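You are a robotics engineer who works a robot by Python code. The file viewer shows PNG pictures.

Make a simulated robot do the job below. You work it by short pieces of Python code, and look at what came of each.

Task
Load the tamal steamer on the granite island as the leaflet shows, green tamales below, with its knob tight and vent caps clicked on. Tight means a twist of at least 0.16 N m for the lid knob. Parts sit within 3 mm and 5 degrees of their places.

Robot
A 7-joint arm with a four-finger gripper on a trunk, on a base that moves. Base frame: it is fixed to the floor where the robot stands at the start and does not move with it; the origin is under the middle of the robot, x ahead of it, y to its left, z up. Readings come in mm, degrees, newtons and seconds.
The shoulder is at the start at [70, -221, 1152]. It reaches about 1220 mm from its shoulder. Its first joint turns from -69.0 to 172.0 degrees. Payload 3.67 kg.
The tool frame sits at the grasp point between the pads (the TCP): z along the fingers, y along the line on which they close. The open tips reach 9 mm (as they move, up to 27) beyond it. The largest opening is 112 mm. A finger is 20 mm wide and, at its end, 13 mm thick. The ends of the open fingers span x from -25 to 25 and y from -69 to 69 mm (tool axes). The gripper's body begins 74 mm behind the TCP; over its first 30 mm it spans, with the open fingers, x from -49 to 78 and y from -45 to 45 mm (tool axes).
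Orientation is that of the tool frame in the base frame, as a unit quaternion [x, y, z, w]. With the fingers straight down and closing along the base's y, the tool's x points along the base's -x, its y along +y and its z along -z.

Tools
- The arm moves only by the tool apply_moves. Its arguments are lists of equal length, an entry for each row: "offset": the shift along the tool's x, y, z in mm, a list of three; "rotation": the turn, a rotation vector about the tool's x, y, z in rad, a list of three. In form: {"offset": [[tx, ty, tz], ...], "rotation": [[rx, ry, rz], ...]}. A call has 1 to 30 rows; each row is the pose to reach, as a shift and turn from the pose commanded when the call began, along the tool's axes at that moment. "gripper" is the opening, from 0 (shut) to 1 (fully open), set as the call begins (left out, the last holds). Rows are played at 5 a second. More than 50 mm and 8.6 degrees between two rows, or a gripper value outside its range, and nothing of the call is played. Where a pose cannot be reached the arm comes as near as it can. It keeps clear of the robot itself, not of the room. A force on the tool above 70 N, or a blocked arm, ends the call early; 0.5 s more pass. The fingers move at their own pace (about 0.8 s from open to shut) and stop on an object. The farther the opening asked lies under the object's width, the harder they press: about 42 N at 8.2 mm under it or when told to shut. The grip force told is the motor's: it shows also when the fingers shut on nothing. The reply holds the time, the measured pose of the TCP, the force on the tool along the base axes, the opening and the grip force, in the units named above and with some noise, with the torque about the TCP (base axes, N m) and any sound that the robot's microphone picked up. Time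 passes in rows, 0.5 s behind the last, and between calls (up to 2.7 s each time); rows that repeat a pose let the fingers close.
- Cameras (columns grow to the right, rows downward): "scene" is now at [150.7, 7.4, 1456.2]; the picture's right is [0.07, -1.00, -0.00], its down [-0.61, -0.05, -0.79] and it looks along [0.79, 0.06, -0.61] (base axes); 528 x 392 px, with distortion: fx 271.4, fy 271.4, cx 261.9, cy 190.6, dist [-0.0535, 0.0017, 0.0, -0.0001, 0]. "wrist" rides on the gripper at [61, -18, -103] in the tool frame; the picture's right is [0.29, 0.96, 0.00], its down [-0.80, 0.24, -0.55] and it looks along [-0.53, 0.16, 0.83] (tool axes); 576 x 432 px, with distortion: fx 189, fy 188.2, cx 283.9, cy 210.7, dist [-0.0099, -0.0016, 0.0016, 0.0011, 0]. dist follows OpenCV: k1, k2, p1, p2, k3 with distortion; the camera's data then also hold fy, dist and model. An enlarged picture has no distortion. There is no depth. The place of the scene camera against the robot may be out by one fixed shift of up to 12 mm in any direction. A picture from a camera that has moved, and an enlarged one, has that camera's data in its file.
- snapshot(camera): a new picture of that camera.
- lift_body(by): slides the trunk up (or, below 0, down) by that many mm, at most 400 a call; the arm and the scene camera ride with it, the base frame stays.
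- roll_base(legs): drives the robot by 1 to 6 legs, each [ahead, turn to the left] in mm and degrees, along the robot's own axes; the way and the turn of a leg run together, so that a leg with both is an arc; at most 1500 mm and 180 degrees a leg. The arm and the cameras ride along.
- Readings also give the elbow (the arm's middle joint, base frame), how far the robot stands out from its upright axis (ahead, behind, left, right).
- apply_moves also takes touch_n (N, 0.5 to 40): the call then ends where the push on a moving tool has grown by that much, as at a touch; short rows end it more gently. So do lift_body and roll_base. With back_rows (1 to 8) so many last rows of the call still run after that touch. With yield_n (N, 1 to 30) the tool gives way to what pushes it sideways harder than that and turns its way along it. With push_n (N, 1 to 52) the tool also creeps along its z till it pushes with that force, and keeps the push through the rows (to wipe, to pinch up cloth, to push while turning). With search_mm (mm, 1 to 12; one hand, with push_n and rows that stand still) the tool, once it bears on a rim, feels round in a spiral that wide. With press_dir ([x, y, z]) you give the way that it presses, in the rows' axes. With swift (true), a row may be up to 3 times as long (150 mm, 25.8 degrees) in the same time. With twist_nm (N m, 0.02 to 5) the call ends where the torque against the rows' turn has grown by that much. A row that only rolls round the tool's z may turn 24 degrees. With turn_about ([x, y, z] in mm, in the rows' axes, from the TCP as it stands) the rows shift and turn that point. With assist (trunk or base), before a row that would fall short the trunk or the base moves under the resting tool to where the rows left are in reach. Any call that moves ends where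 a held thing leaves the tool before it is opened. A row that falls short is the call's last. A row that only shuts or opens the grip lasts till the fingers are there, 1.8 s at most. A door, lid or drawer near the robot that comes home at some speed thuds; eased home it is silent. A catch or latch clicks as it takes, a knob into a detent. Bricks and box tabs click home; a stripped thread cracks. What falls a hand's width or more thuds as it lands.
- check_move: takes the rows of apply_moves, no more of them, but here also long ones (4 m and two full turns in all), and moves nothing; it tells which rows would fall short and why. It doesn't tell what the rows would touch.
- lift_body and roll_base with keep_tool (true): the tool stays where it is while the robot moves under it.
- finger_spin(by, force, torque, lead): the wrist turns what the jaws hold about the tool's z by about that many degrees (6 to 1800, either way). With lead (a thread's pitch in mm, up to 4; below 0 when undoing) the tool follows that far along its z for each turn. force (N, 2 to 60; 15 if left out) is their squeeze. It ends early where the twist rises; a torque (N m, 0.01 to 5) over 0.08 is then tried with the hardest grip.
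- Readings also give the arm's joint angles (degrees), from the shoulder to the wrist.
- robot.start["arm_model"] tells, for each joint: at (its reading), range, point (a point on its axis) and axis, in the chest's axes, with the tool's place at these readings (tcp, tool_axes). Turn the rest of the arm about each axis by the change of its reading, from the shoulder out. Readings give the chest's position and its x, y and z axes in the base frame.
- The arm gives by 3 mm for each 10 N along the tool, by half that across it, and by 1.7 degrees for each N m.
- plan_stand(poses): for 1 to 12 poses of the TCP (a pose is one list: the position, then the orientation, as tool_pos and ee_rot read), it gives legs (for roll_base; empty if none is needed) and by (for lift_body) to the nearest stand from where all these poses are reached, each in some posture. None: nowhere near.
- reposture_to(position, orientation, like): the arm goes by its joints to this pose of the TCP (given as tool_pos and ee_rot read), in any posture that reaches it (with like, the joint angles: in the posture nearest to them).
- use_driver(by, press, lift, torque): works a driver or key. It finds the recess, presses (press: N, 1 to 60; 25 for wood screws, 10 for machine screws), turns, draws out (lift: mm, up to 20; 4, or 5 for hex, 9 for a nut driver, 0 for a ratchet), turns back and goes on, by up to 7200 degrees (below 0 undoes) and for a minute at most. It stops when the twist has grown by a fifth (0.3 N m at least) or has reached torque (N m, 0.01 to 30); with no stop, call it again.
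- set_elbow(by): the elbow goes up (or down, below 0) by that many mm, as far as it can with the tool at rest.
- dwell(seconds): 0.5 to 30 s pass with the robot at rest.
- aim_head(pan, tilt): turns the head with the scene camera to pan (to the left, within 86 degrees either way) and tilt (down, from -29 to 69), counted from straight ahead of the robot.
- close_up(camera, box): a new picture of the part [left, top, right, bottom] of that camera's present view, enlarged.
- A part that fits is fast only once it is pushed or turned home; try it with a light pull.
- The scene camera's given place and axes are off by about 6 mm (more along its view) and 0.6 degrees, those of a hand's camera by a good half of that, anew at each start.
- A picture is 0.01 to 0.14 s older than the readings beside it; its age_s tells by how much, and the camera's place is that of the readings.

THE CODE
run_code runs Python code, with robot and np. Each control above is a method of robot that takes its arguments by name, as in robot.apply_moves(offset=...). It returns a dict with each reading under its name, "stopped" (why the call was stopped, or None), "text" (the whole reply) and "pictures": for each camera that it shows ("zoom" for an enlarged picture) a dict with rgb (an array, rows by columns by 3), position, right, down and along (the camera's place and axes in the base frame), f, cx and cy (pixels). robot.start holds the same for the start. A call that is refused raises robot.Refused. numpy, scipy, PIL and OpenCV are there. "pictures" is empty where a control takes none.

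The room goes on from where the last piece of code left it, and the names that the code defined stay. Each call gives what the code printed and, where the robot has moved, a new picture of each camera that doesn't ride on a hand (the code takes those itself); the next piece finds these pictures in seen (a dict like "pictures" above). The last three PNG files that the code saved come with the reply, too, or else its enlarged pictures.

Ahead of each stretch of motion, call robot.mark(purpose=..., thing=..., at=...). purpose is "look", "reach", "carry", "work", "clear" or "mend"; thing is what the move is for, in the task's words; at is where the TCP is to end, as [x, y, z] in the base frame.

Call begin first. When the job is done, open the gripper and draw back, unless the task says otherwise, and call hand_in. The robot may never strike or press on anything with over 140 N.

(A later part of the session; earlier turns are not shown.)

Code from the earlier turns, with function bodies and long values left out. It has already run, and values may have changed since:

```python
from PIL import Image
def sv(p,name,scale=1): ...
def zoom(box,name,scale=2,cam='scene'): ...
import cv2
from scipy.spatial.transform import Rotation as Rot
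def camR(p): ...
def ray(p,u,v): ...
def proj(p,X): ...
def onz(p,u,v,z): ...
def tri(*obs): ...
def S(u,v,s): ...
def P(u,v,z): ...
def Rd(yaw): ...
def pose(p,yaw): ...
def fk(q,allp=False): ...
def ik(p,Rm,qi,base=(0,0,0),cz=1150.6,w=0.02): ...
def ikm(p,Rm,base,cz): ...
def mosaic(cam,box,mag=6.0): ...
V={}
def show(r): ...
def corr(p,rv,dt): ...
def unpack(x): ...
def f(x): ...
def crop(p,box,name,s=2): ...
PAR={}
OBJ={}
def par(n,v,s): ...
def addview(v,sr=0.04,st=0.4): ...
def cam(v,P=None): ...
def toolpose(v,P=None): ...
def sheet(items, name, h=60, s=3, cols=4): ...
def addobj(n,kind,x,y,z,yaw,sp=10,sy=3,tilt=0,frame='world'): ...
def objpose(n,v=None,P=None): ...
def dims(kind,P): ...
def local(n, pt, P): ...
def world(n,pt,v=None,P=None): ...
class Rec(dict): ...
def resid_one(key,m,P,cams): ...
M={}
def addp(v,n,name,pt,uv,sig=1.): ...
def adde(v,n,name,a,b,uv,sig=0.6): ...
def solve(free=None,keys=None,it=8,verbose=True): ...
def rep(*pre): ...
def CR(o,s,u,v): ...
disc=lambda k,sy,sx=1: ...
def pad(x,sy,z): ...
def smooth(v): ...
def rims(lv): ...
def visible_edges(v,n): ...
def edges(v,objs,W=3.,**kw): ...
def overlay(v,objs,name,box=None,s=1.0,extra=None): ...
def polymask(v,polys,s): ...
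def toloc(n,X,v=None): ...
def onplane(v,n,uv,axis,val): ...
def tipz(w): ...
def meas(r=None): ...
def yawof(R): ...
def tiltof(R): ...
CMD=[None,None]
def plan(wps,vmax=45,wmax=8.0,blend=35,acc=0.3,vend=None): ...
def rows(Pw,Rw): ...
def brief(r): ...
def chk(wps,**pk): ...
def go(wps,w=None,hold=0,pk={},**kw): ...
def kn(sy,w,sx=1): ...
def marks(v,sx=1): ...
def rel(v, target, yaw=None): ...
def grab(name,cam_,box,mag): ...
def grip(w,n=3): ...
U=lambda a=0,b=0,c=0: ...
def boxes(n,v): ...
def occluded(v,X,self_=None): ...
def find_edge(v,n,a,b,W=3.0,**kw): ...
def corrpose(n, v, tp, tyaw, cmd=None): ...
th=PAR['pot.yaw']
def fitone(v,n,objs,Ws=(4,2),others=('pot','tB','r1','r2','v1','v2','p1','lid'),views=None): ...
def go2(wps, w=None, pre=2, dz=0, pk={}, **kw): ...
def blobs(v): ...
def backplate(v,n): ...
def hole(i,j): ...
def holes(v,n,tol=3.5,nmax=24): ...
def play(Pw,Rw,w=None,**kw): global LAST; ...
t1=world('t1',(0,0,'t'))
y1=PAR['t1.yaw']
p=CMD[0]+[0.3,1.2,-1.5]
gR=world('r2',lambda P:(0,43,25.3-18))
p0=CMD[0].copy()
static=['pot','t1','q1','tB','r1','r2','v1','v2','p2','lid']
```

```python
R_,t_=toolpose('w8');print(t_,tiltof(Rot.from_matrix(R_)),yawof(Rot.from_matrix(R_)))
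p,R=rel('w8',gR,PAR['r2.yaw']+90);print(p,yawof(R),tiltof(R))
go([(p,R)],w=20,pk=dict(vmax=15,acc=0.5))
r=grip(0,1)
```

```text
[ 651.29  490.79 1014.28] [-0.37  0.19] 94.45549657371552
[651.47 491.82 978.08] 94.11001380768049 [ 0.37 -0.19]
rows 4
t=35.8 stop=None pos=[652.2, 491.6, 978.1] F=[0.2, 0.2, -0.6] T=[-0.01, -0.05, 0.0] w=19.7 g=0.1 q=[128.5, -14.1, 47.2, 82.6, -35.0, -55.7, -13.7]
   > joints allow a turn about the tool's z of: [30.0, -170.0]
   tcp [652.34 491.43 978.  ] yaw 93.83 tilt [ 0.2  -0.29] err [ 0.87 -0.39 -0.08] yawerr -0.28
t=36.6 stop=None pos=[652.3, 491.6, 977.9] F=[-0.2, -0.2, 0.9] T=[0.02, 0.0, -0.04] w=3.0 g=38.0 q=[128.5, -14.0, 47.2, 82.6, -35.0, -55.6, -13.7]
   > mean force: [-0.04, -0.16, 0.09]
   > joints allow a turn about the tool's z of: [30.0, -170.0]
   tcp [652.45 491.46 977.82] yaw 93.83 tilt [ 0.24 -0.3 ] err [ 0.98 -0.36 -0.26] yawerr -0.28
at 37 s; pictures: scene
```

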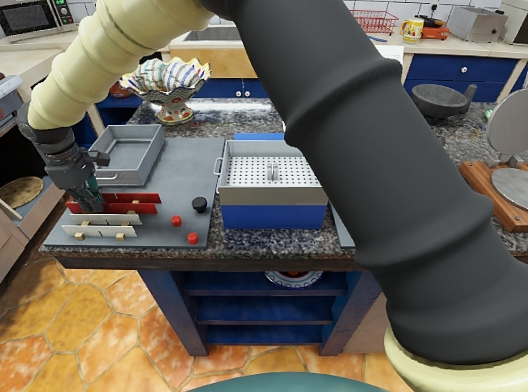

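```python
q1=world('q1',(0,0,'t'));yq=PAR['q1.yaw'];p0=CMD[0].copy()
tgt=world('q1',lambda P:(0,43,36+8))
robot.mark(purpose='carry',thing='first red divider',at=tgt.tolist())
go([(p0+[0,0,50],CMD[1],15),(p0+[10,-50,150],th+90,50),(tgt+[-3,25,72],yq+90,20),(tgt+[0,0,54],yq+90)],pk=dict(vmax=42,acc=0.25))
grab('s9','scene',[190,110,350,240],6);grab('w9','wrist',[100,0,500,330],4)
static=['pot','t1','q1','tB','r1','v1','v2','p2','lid']
addobj('h5','red',*(q1+[0,0,90]),yq,sp=5,sy=1,tilt=1)
V['s9']['objs']=V['w9']['objs']=static+['h5']
print(holes('s9','q1',3),holes('w9','q1',3))
solve(free=lambda k:k.split('.')[0] in('q1','w9','s9'),keys=[k for k in M if k[0] in('w9','s9') or k[1]=='q1'])
overlay('s9',['h5','t1'],'a.png',None,1.3);overlay('w9',['h5','t1'],'b.png',None,0.8)
```

```text
rows 16
t=40.3 stop=None pos=[732.8, 92.3, 1110.2] F=[0.2, -0.7, -0.2] T=[0.04, 0.0, -0.02] w=3.0 g=38.0 q=[148.3, 25.5, 36.6, 113.3, -44.4, -60.8, -27.4]
   > joints allow a turn about the tool's z of: [190.0, -160.0]
   tcp [ 733.65   92.37 1110.2 ] yaw 94.36 tilt [-0.25 -0.11] err [0.01 0.19 0.8 ] yawerr -0.09
93 80
n 150 median|r| 0.15
at 40 s; pictures: scene, a.png, b.png
```

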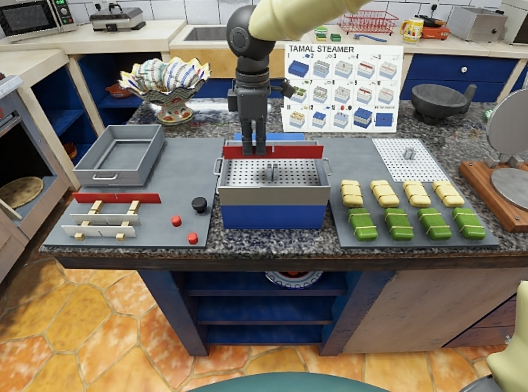

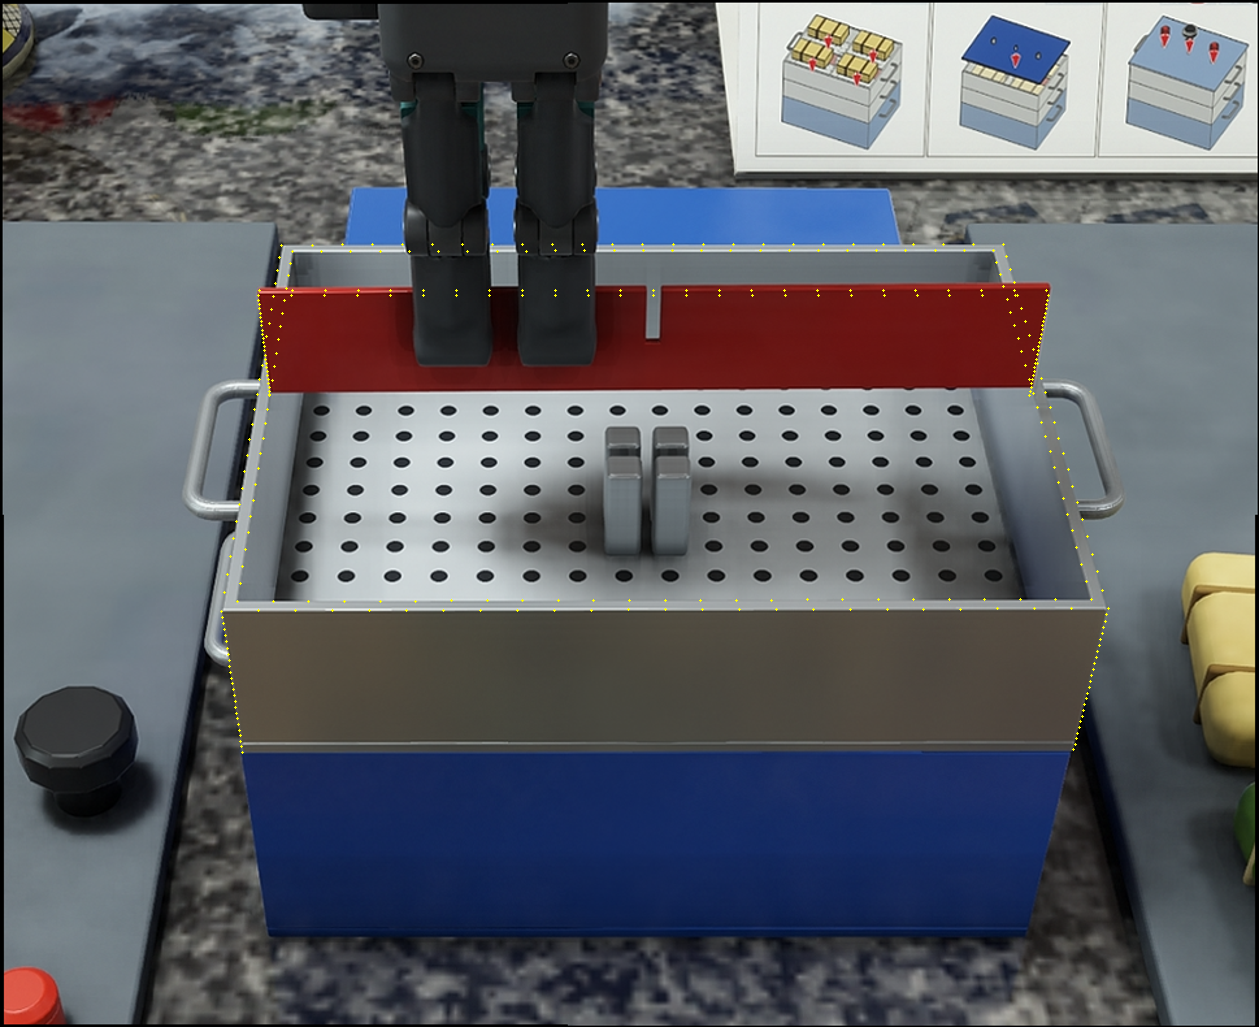

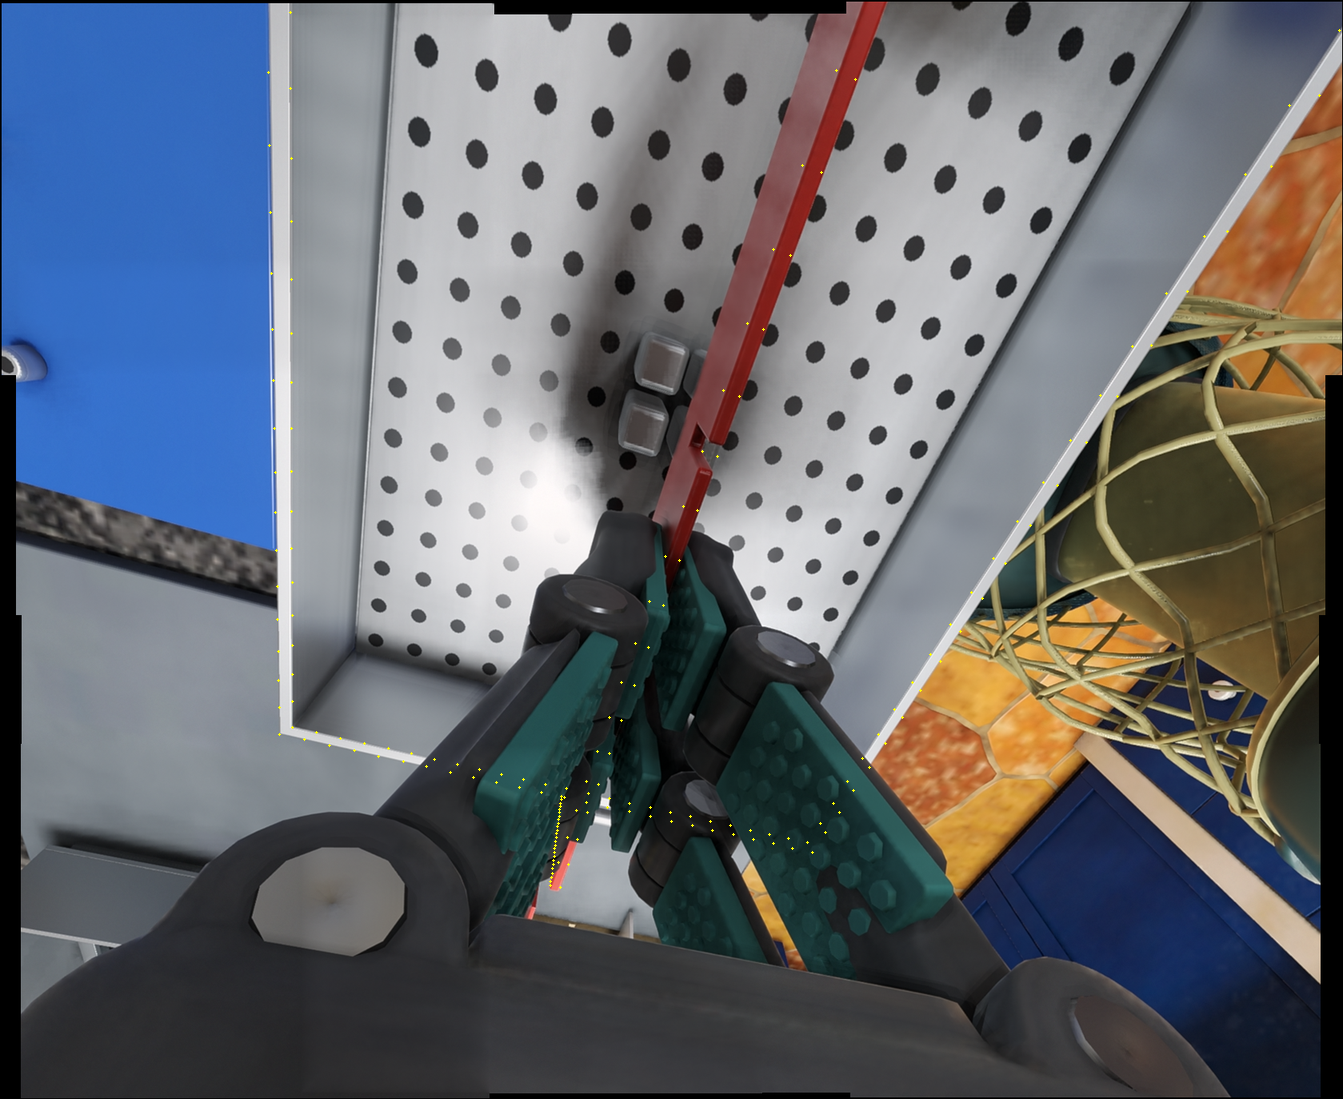

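```python
_ve=visible_edges
def visible_edges(v,n):
    E=_ve(v,n)
    if OBJ[n]['kind'] in('red','wht') and n.startswith('h'):
        R,t=objpose(n,v);cl=R.T@(cam(v)['position']-t);s=1 if cl[0]>0 else -1
        E.append(((s,-1,'b'),(s,1,'b')))
    return E
for nm,pt,uv in [('a',(-1,1,'t'),(258,293)),('b',(-1,-1,'t'),(1050,289)),('c',(-1,1,'b'),(272,392)),('d',(-1,-1,'b'),(1032,387))]: addp('s9','h5','pt'+nm,pt,S(*uv,1.3),2.5)
adde('w9','h5','e0',(-1,-1,'t'),(-1,1,'t'),[S(885,5,.8),S(728,440,.8)],4)
fr=lambda *ns:(lambda k:k.split('.')[0] in ns)
solve(free=fr('h5'),keys=[k for k in M if k[1]=='h5'])
for W in(4,2):
    edges('w9',['h5','t1'],W);edges('s9',['h5','t1','pot'],min(W,2.5))
    solve(free=fr('h5','q1','w9','s9','t1'),keys=[k for k in M if k[0] in('w9','s9') or k[1] in('q1','t1')])
rep('h5','q1','t1','w9');print('tool',toolpose('w9')[1],tiltof(Rot.from_matrix(toolpose('w9')[0])))
R_,t_=toolpose('w9');print('div in tool',R_.T@(world('h5',(0,0,'t'))-t_),R_.T@(world('h5',lambda P:(0,43,0))-t_),R_.T@(world('h5',lambda P:(0,43,-36))-t_))
overlay('w9',['h5','t1'],'b.png',(600,0,1300,800),1.4,extra=[world('q1',lambda P:(a,b,32)) for a in(-8,8) for b in(-8,8)]+[world('h5',lambda P:(a,b,0)) for a in(-1.5,1.5) for b in(-2,2)])
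```

```text
n 10 median|r| 0.21
n 286 median|r| 0.23
  bad (('w9', 't1', "((1, -1, 'i'), (1, 1, 'i'))"), [4.7, 2.9])
n 286 median|r| 0.23
  bad (('w9', 't1', "((1, -1, 'i'), (1, 1, 'i'))"), [3.6, 2.7])
h5 x=737.17(0.09) y=49.33(0.20) z=1103.15(0.14) yaw=4.39(0.06) rx=-0.47(0.08) ry=-0.09(0.12)
q1 x=737.21(0.07) y=49.34(0.06) z=1011.22(0.08) yaw=4.45(0.04) rx=-0.01(0.05) ry=0.05(0.07)
t1 x=737.09(0.05) y=48.22(0.04) z=1059.96(0.04) yaw=4.56(0.03) rx=-0.01(0.02) ry=0.02(0.02)
w9 rx=0.01(0.03) ry=0.03(0.03) rz=-0.01(0.03) x=0.75(0.14) y=-0.70(0.13) z=0.26(0.10)
tool [ 733.93   91.71 1109.58] [-0.27 -0.1 ]
div in tool [42.47  0.02  6.63] [-0.53  0.03  6.78] [-0.4   0.02 42.78]
at 40 s; pictures: b.png
```

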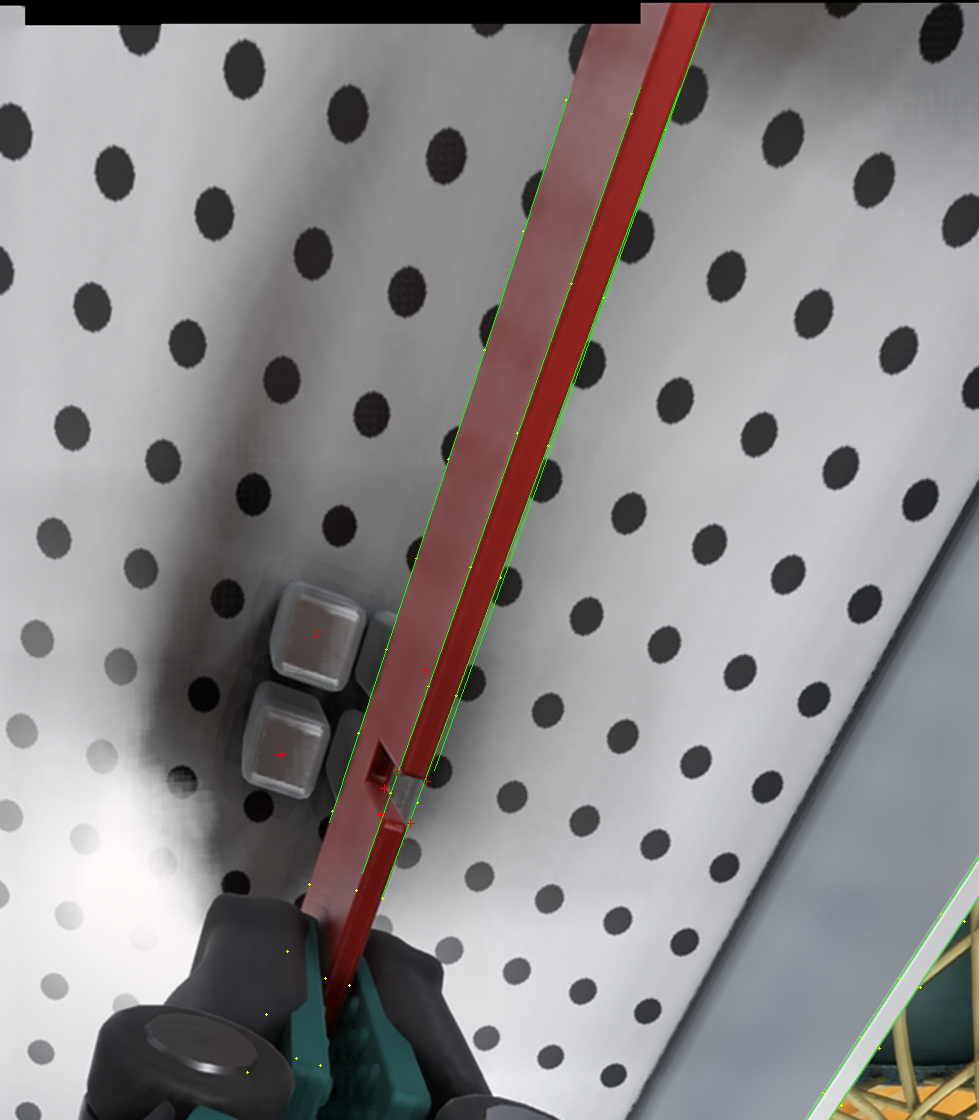

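```python
q1=world('q1',(0,0,'t'));yq=PAR['q1.yaw']
p,R=corrpose('h5','s9',q1+[0,-0.2,36],yq);print(p,yawof(R),tiltof(R),CMD[0])
r=go([(p+[0,0,50],R,2),(p+[0,0,-3],R)],pk=dict(vmax=4.5,wmax=1,acc=0.7),touch_n=5)
```

```text
[ 733.65   91.94 1053.82] 94.50732046261324 [0.47 0.12] [ 733.64   92.19 1109.4 ]
rows 14
t=43.9 stop=stopped in row 14: the force on the tool changed by as much as was asked; the commanded pose now lies on the row's line, as far along as the tool got pos=[732.8, 91.3, 1054.6] F=[-0.4, -0.2, 0.8] T=[0.01, 0.02, -0.02] w=3.0 g=37.8 q=[144.9, 24.7, 34.7, 115.4, -47.8, -55.0, -25.3]
   > joints allow a turn about the tool's z of: [190.0, -160.0]
   > stopped in row 14: the force on the tool changed by as much as was asked; the commanded pose now lies on the row's line, as far along as the tool got
   tcp [ 733.79   91.13 1053.53] yaw 94.32 tilt [ 0.2  -0.13] err [ 0.14 -0.81  2.7 ] yawerr -0.19
   commanded now [ 733.65   91.94 1052.7 ]
at 44 s; pictures: scene
```

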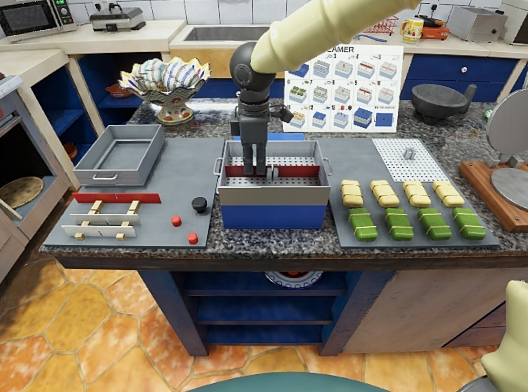

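```python
grab('s10','scene',[225,135,313,200],6);grab('w10','wrist',[220,60,380,200],6)
crop(V['s10'],(200,100,400,300),'a.png',5);sv(V['w10'],'b.png',1.1)
```

```text
at 44 s; pictures: a.png, b.png
```

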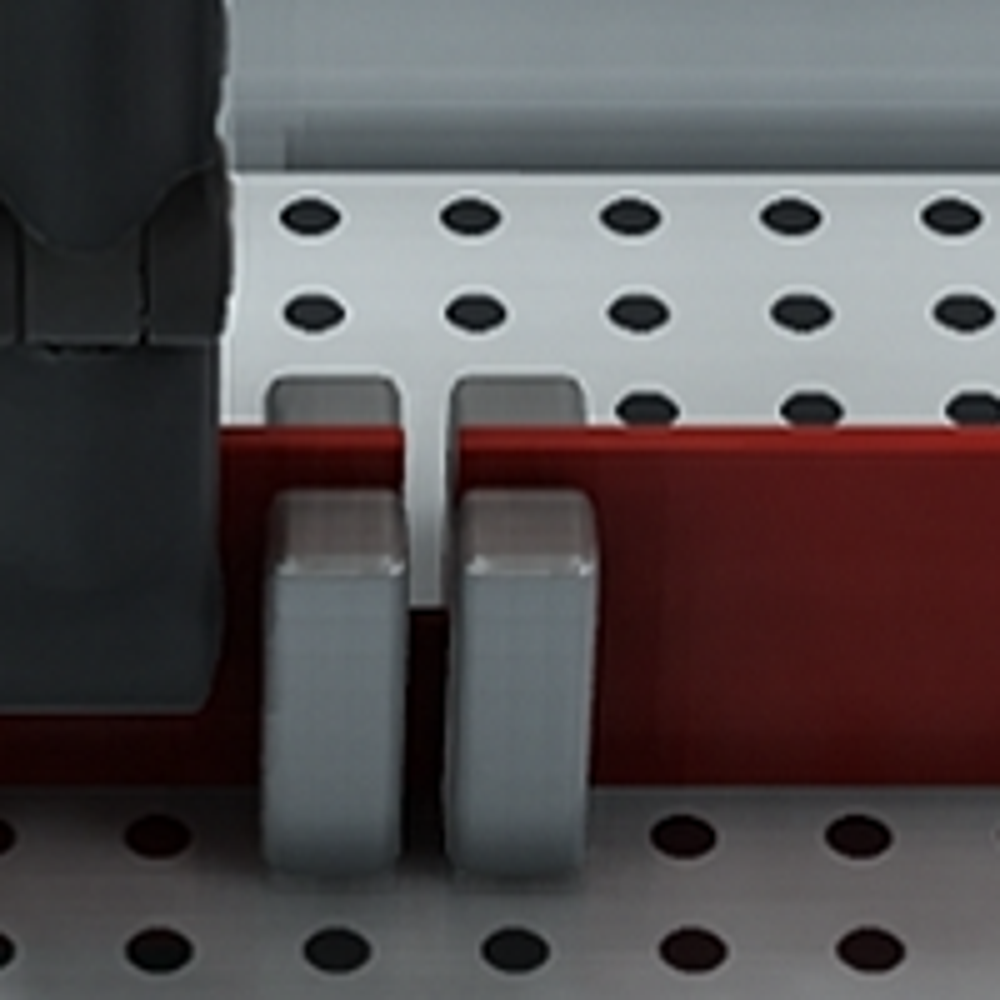

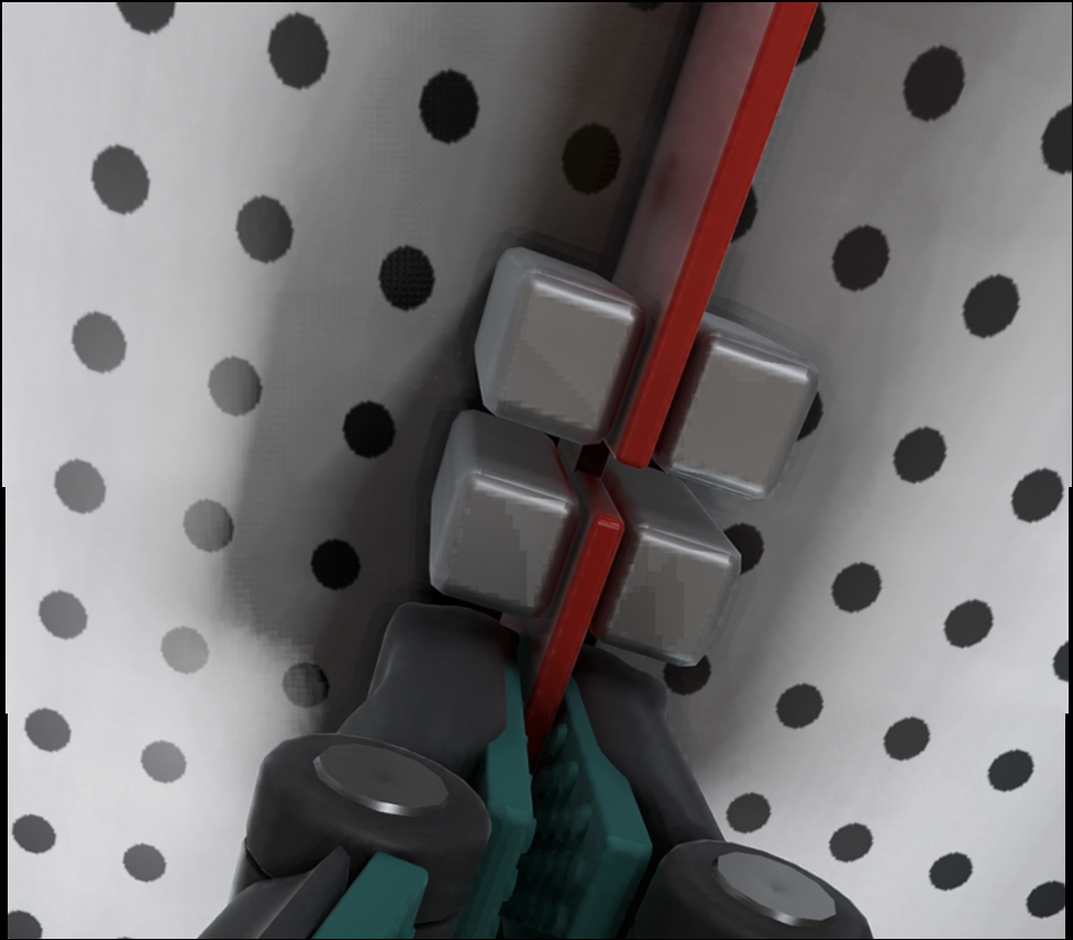

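```python
gW=world('v1',lambda P:(0,43,25.3-18));p0=CMD[0].copy();print(gW)
robot.mark(purpose='reach',thing='first white divider',at=gW.tolist())
Rg=CMD[1] if 0 else Rot.from_rotvec(np.radians([0.2,0,0]))*Rd(th+90)
go2([(p0+[0,0,62],CMD[1],18),(gW+[12,-60,125],Rg,50),(gW+[0,0,45],Rg,12),(gW,Rg)],w=22,dz=0.3,pk=dict(acc=0.3,vend=0.2))
```

```text
[615.5  488.83 977.05]
rows 18
t=48.2 stop=None pos=[614.6, 489.5, 975.9] F=[0.1, 0.6, -0.1] T=[0.0, 0.01, 0.0] w=22.1 g=0.1 q=[130.1, -14.6, 48.8, 86.2, -35.1, -54.4, -11.0]
   > joints allow a turn about the tool's z of: [20.0, -180.0]
   tcp [615.26 489.48 976.69] yaw 94.21 tilt [-0.22  0.02] err [-0.24  0.65 -0.36] yawerr -0.07
at 48 s; pictures: scene
```

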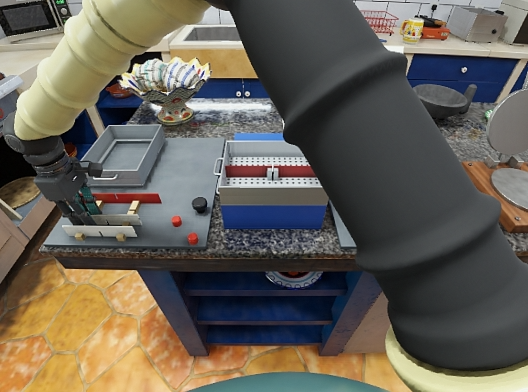

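```python
r=grip(0,1)
assert 1.5<r['width']<5
p0=CMD[0].copy();tgt=world('q1',lambda P:(43,0,36+7))
robot.mark(purpose='carry',thing='first white divider',at=tgt.tolist())
go([(p0+[0,0,50],CMD[1],15),(p0+[15,-50,150],th+82,50),(tgt+[-8,25,72],yq+5,20),(tgt+[0,0,54],yq)],pk=dict(vmax=42,acc=0.25))
grab('s11','scene',[190,110,350,240],6);grab('w11','wrist',[100,0,500,330],4)
addobj('R1','red',*(q1+[0,-0.4,36]),yq,sp=2,sy=1,tilt=0.3)
static=['pot','t1','q1','R1','tB','r1','v2','p2','lid']
addobj('h6','wht',*(q1+[0,0,91]),yq-90,sp=3,sy=1,tilt=1)
V['s11']['objs']=V['w11']['objs']=static+['h6']
print(holes('s11','q1',3),holes('w11','q1',3))
solve(free=fr('w11','s11'),keys=[k for k in M if k[0] in('w11','s11')])
overlay('s11',['h6','t1','R1'],'a.png',None,1.3);overlay('w11',['h6','t1','R1'],'b.png',None,0.8)
```

```text
t=48.8 stop=None pos=[615.0, 489.6, 975.4] F=[0.1, 0.3, 0.0] T=[0.05, -0.01, -0.03] w=2.7 g=38.1 q=[130.1, -14.7, 48.7, 86.2, -35.2, -54.4, -11.0]
   > mean force: [-0.01, -0.03, -0.04]
   > joints allow a turn about the tool's z of: [20.0, -180.0]
   tcp [615.63 489.57 976.18] yaw 94.22 tilt [-0.23 -0.  ] err [ 0.13  0.74 -0.87] yawerr -0.07
rows 18
t=52.9 stop=None pos=[779.1, 53.4, 1110.8] F=[0.1, -0.3, -0.9] T=[0.01, 0.0, 0.0] w=2.7 g=37.9 q=[156.3, 10.1, 14.7, 109.8, -19.6, -50.9, 35.2]
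   > joints allow a turn about the tool's z of: [110.0, -240.0]
   tcp [ 779.12   52.91 1110.36] yaw 4.31 tilt [-0.24 -0.02] err [-0.99  0.21  2.18] yawerr -0.14
62 93
n 96 median|r| 0.24
at 53 s; pictures: scene, a.png, b.png
```

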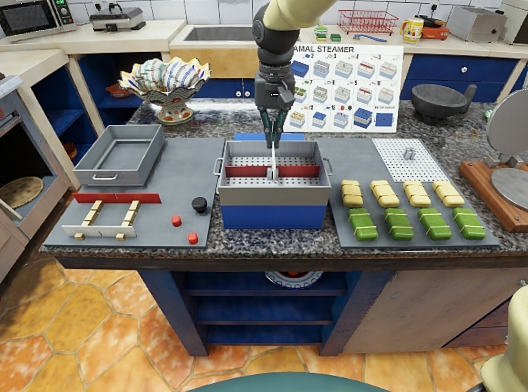

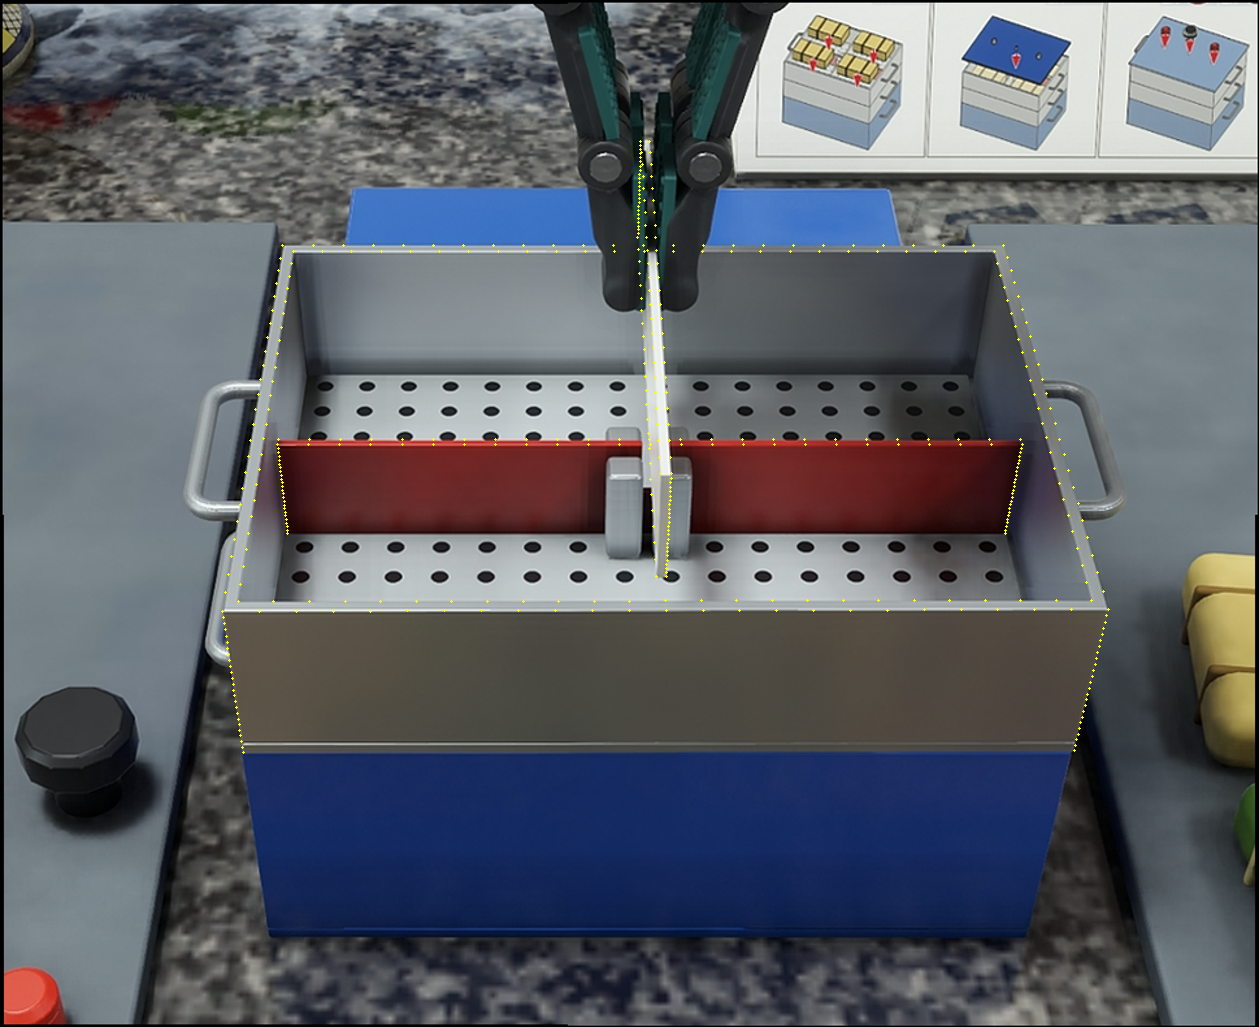

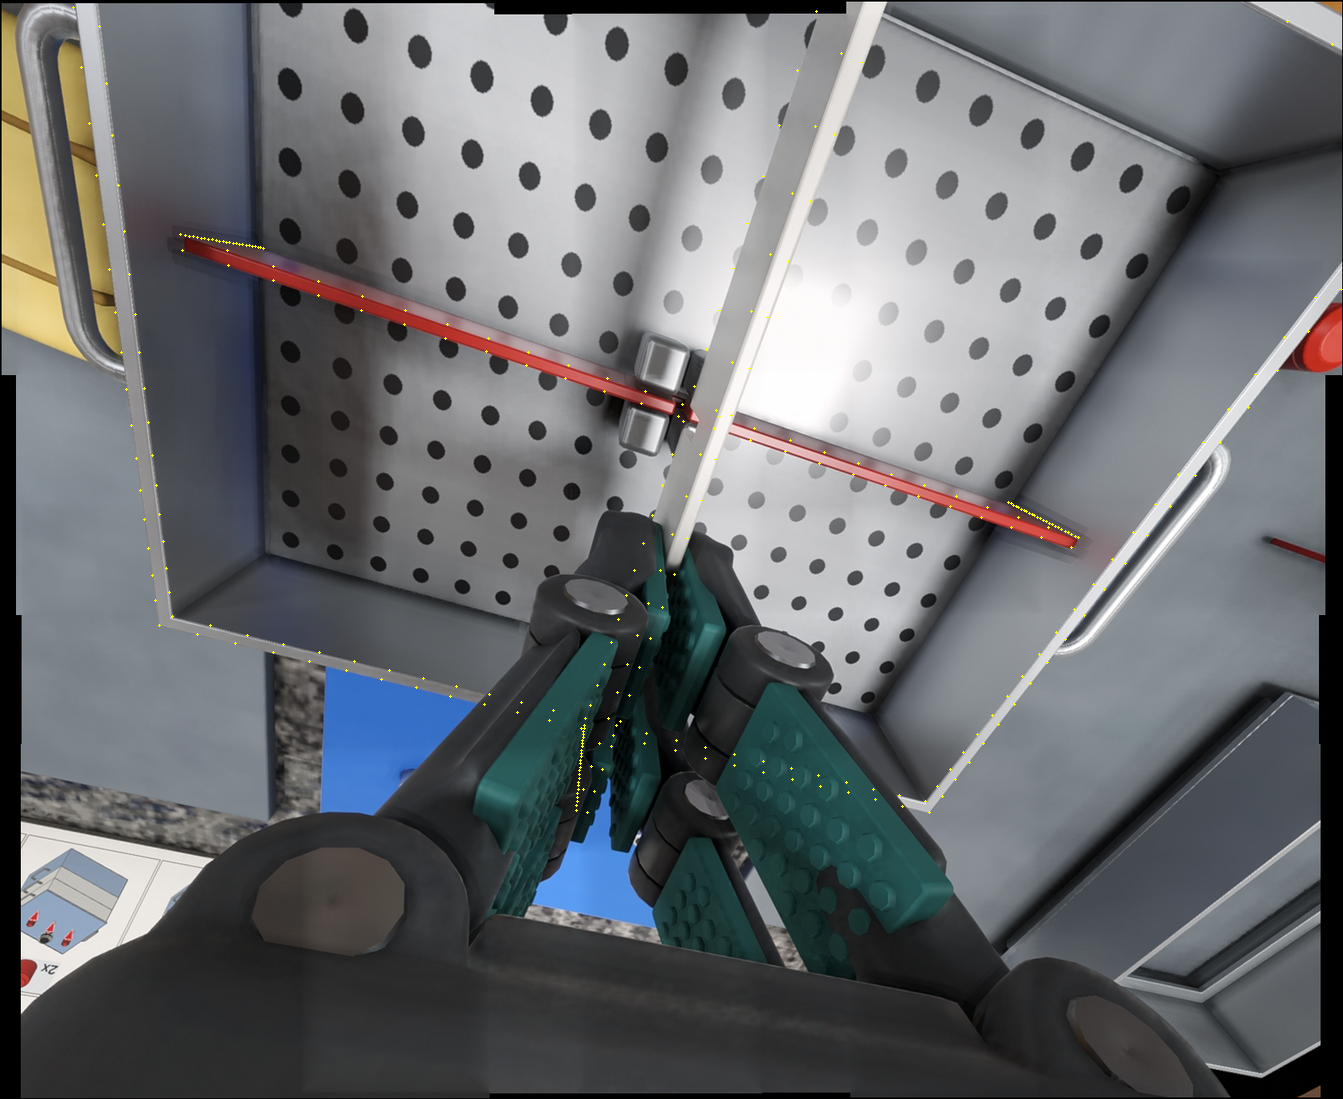

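```python
def inhand(n,v,off,yawoff):
    R_,t_=toolpose(v);X=t_+R_@np.array(off)
    for k,x in zip('xyz',X): par(n+'.'+k,x,1.5)
    par(n+'.yaw',yawof(Rot.from_matrix(R_))+yawoff,0.3)
inhand('h6','w11',(43.7,0,6.3),-90)
adde('w11','h6','e0',(-1,-1,'t'),(-1,1,'t'),[S(886,5,.8),S(683,565,.8)],5)
for W in(5,2):
    edges('w11',['h6','t1','R1'],W);edges('s11',['h6','t1','pot','R1'],min(W,2.5))
    solve(free=fr('h6','R1','w11','s11'),keys=[k for k in M if k[0] in('w11','s11')])
rep('h6','R1','q1','w11')
ex=[world('h6',lambda P:(a,b,c)) for a in(1.5,) for b in(-2,2) for c in(-18,-36)]
overlay('w11',['h6','R1'],'a.png',(760,440,960,640),5,extra=ex)
overlay('s11',['h6','R1'],'b.png',(440,320,580,470),6,extra=[world('h6',(a,-1,c)) for a in(-1,1) for c in 'tb'])
```

```text
n 168 median|r| 0.27
n 168 median|r| 0.27
h6 x=735.19(1.39) y=49.32(0.14) z=1103.47(0.54) yaw=-85.59(0.07) rx=-0.06(0.46) ry=-0.07(0.12)
R1 x=737.43(0.07) y=49.35(0.21) z=1046.82(0.18) yaw=4.37(0.03) rx=-0.07(0.10) ry=-0.03(0.21)
q1 x=737.21(0.07) y=49.34(0.06) z=1011.22(0.08) yaw=4.45(0.04) rx=-0.01(0.05) ry=0.05(0.07)
w11 rx=0.02(0.03) ry=0.05(0.03) rz=0.00(0.02) x=0.18(0.12) y=-0.21(0.11) z=0.59(0.06)
at 53 s; pictures: a.png, b.png
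```

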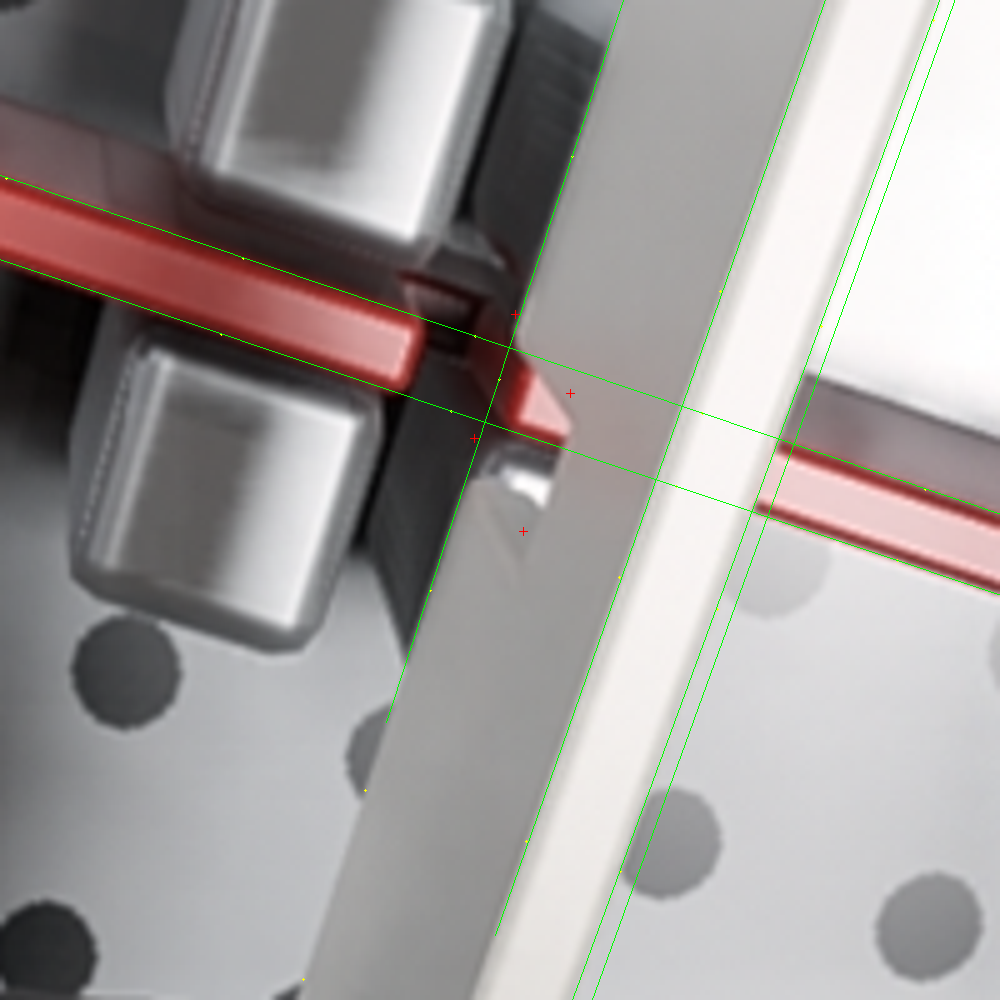

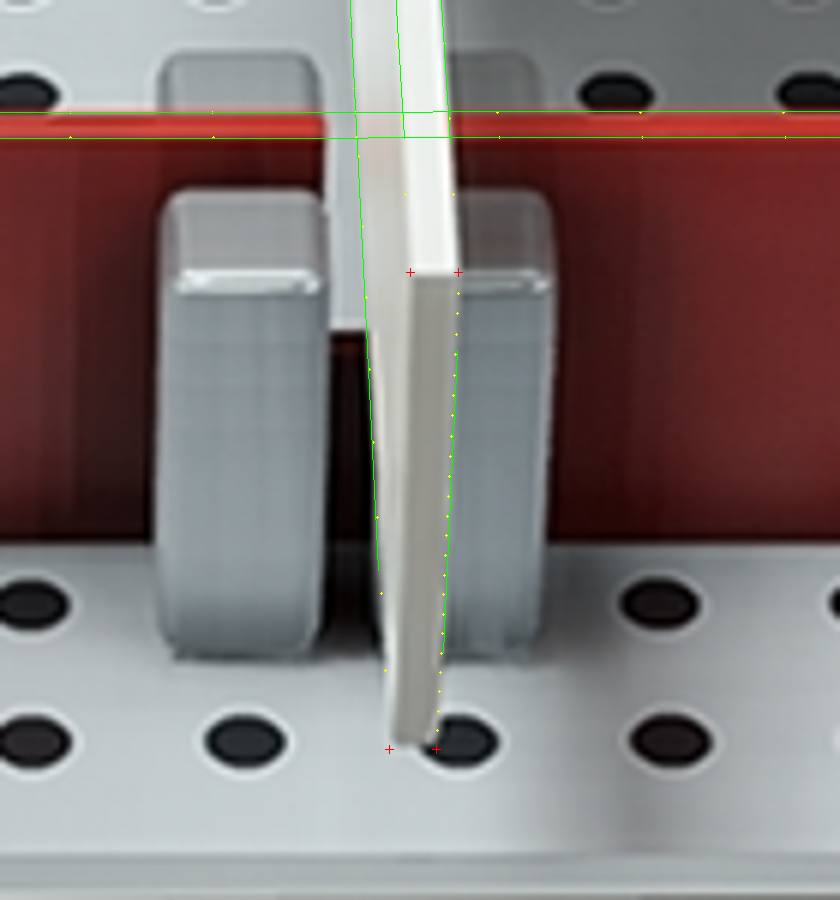

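```python
def notch(b,c): return lambda P:(1.45,b,c)
for nm,pt,uv in [('n1',notch(-2.2,-35.6),(512,341)),('n2',notch(2.2,-35.6),(466,484)),('n3',notch(-2.2,-17.5),(572,420)),('n4',notch(2.2,-17.5),(522,562))]: addp('w11','h6',nm,pt,CR((760,440),5,*uv),1.5)
addp('s11','h6','e1',(0,-1,'t'),CR((440,320),6,434,272),0.6);addp('s11','h6','e2',(0,-1,'b'),CR((440,320),6,413,745),0.8)
solve(free=fr('h6','R1','w11','s11'),keys=[k for k in M if k[0] in('w11','s11')]);rep('h6','R1')
print('notch centre',world('h6',lambda P:(0,0,-36)))
tp=np.array([PAR['R1.x'],PAR['q1.y']-0.1,q1[2]+36])
p,R=corrpose('h6','s11',tp,yq-90);print(p,yawof(R),tiltof(R),CMD[0])
r=go([(p+[0,0,50],R,2),(p+[0,0,-3],R)],pk=dict(vmax=4.5,wmax=1,acc=0.7),touch_n=5)
```

```text
n 180 median|r| 0.27
h6 x=735.85(0.20) y=49.36(0.10) z=1103.60(0.48) yaw=-85.62(0.06) rx=0.34(0.27) ry=-0.06(0.11)
R1 x=737.43(0.07) y=49.36(0.21) z=1046.82(0.18) yaw=4.38(0.03) rx=-0.06(0.10) ry=-0.03(0.21)
notch centre [ 736.07   49.34 1067.6 ]
[ 781.72   52.62 1051.54] 4.51568468997494 [0.03 0.35] [ 780.12   52.69 1108.18]
rows 14
t=56.3 stop=stopped in row 14: the force on the tool changed by as much as was asked; the commanded pose now lies on the row's line, as far along as the tool got pos=[782.0, 51.7, 1052.7] F=[0.8, 0.0, 1.5] T=[-0.06, -0.09, -0.02] w=2.7 g=38.2 q=[152.1, 9.4, 13.8, 111.3, -20.7, -45.4, 35.8]
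   > joints allow a turn about the tool's z of: [110.0, -240.0]
   > stopped in row 14: the force on the tool changed by as much as was asked; the commanded pose now lies on the row's line, as far along as the tool got
   tcp [ 781.73   52.18 1052.71] yaw 4.38 tilt [-0.14  0.4 ] err [ 0.   -0.45  4.18] yawerr -0.13
   commanded now [ 781.72   52.62 1050.51]
at 56 s; pictures: scene
```

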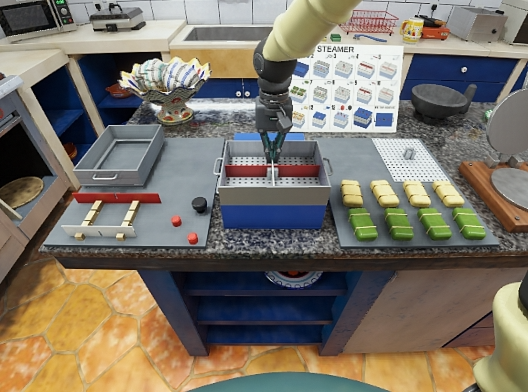

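```python
grab('s12','scene',[225,125,313,200],6)
def ortho(v,c,half,z,res=4,yaw=None):
    # top view: up = away from robot, right = robot's right
    yaw=th if yaw is None else yaw;Rz=Rot.from_euler('z',yaw,degrees=True).as_matrix()
    a=np.arange(-half[0]*res,half[0]*res)/res;b=np.arange(-half[1]*res,half[1]*res)/res
    A,B=np.meshgrid(-a,-b,indexing='ij');X=np.stack([A,B,0*A],-1).reshape(-1,3)@Rz.T+[c[0],c[1],z]
    uv=proj(cam(v),X).reshape(len(a),len(b),2).astype(np.float32)
    im=cv2.remap(V[v]['rgb'],uv[...,0],uv[...,1],cv2.INTER_CUBIC)
    back=lambda u,w:Rz@np.array([half[0]-w/res,half[1]-u/res,0])+[c[0],c[1],z]
    return im,back
print([onplane('s1','pot',CR((2150,900),2.5,*uv),2,932+1.5-PAR['pot.z']) for uv in[(262,873),(180,678)]])
for z in(958,961,964): print(z,[toloc('pot',onz(cam('s1'),*CR((2150,900),2.5,*uv),z)) for uv in[(298,775),(590,756),(213,581),(491,562)]])
crop(V['s12'],(0,0,V['s12']['rgb'].shape[1],V['s12']['rgb'].shape[0]),'a.png',1.8)
im,bk=ortho('s1',(715,-300),(110,190),961,3.5);Image.fromarray(im).save('b.png')
p=proj(cam('s1'),[[0,0,0]]);crop(V['s1'],(1840,300,1990,470),'c.png',7)
```

```text
[array([-118.58, -193.32,  -70.4 ]), array([ -78.71, -189.88,  -70.4 ])]
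958 [array([-118.74, -192.94,  -45.9 ]), array([-114.96, -238.85,  -45.9 ]), array([ -79.24, -189.53,  -45.9 ]), array([ -75.09, -235.3 ,  -45.9 ])]
961 [array([-121.17, -191.58,  -42.9 ]), array([-117.41, -237.21,  -42.9 ]), array([ -81.9 , -188.19,  -42.9 ]), array([ -77.78, -233.68,  -42.9 ])]
964 [array([-123.59, -190.22,  -39.9 ]), array([-119.85, -235.57,  -39.9 ]), array([ -84.56, -186.85,  -39.9 ]), array([ -80.47, -232.06,  -39.9 ])]
at 56 s; pictures: a.png, b.png, c.png
```

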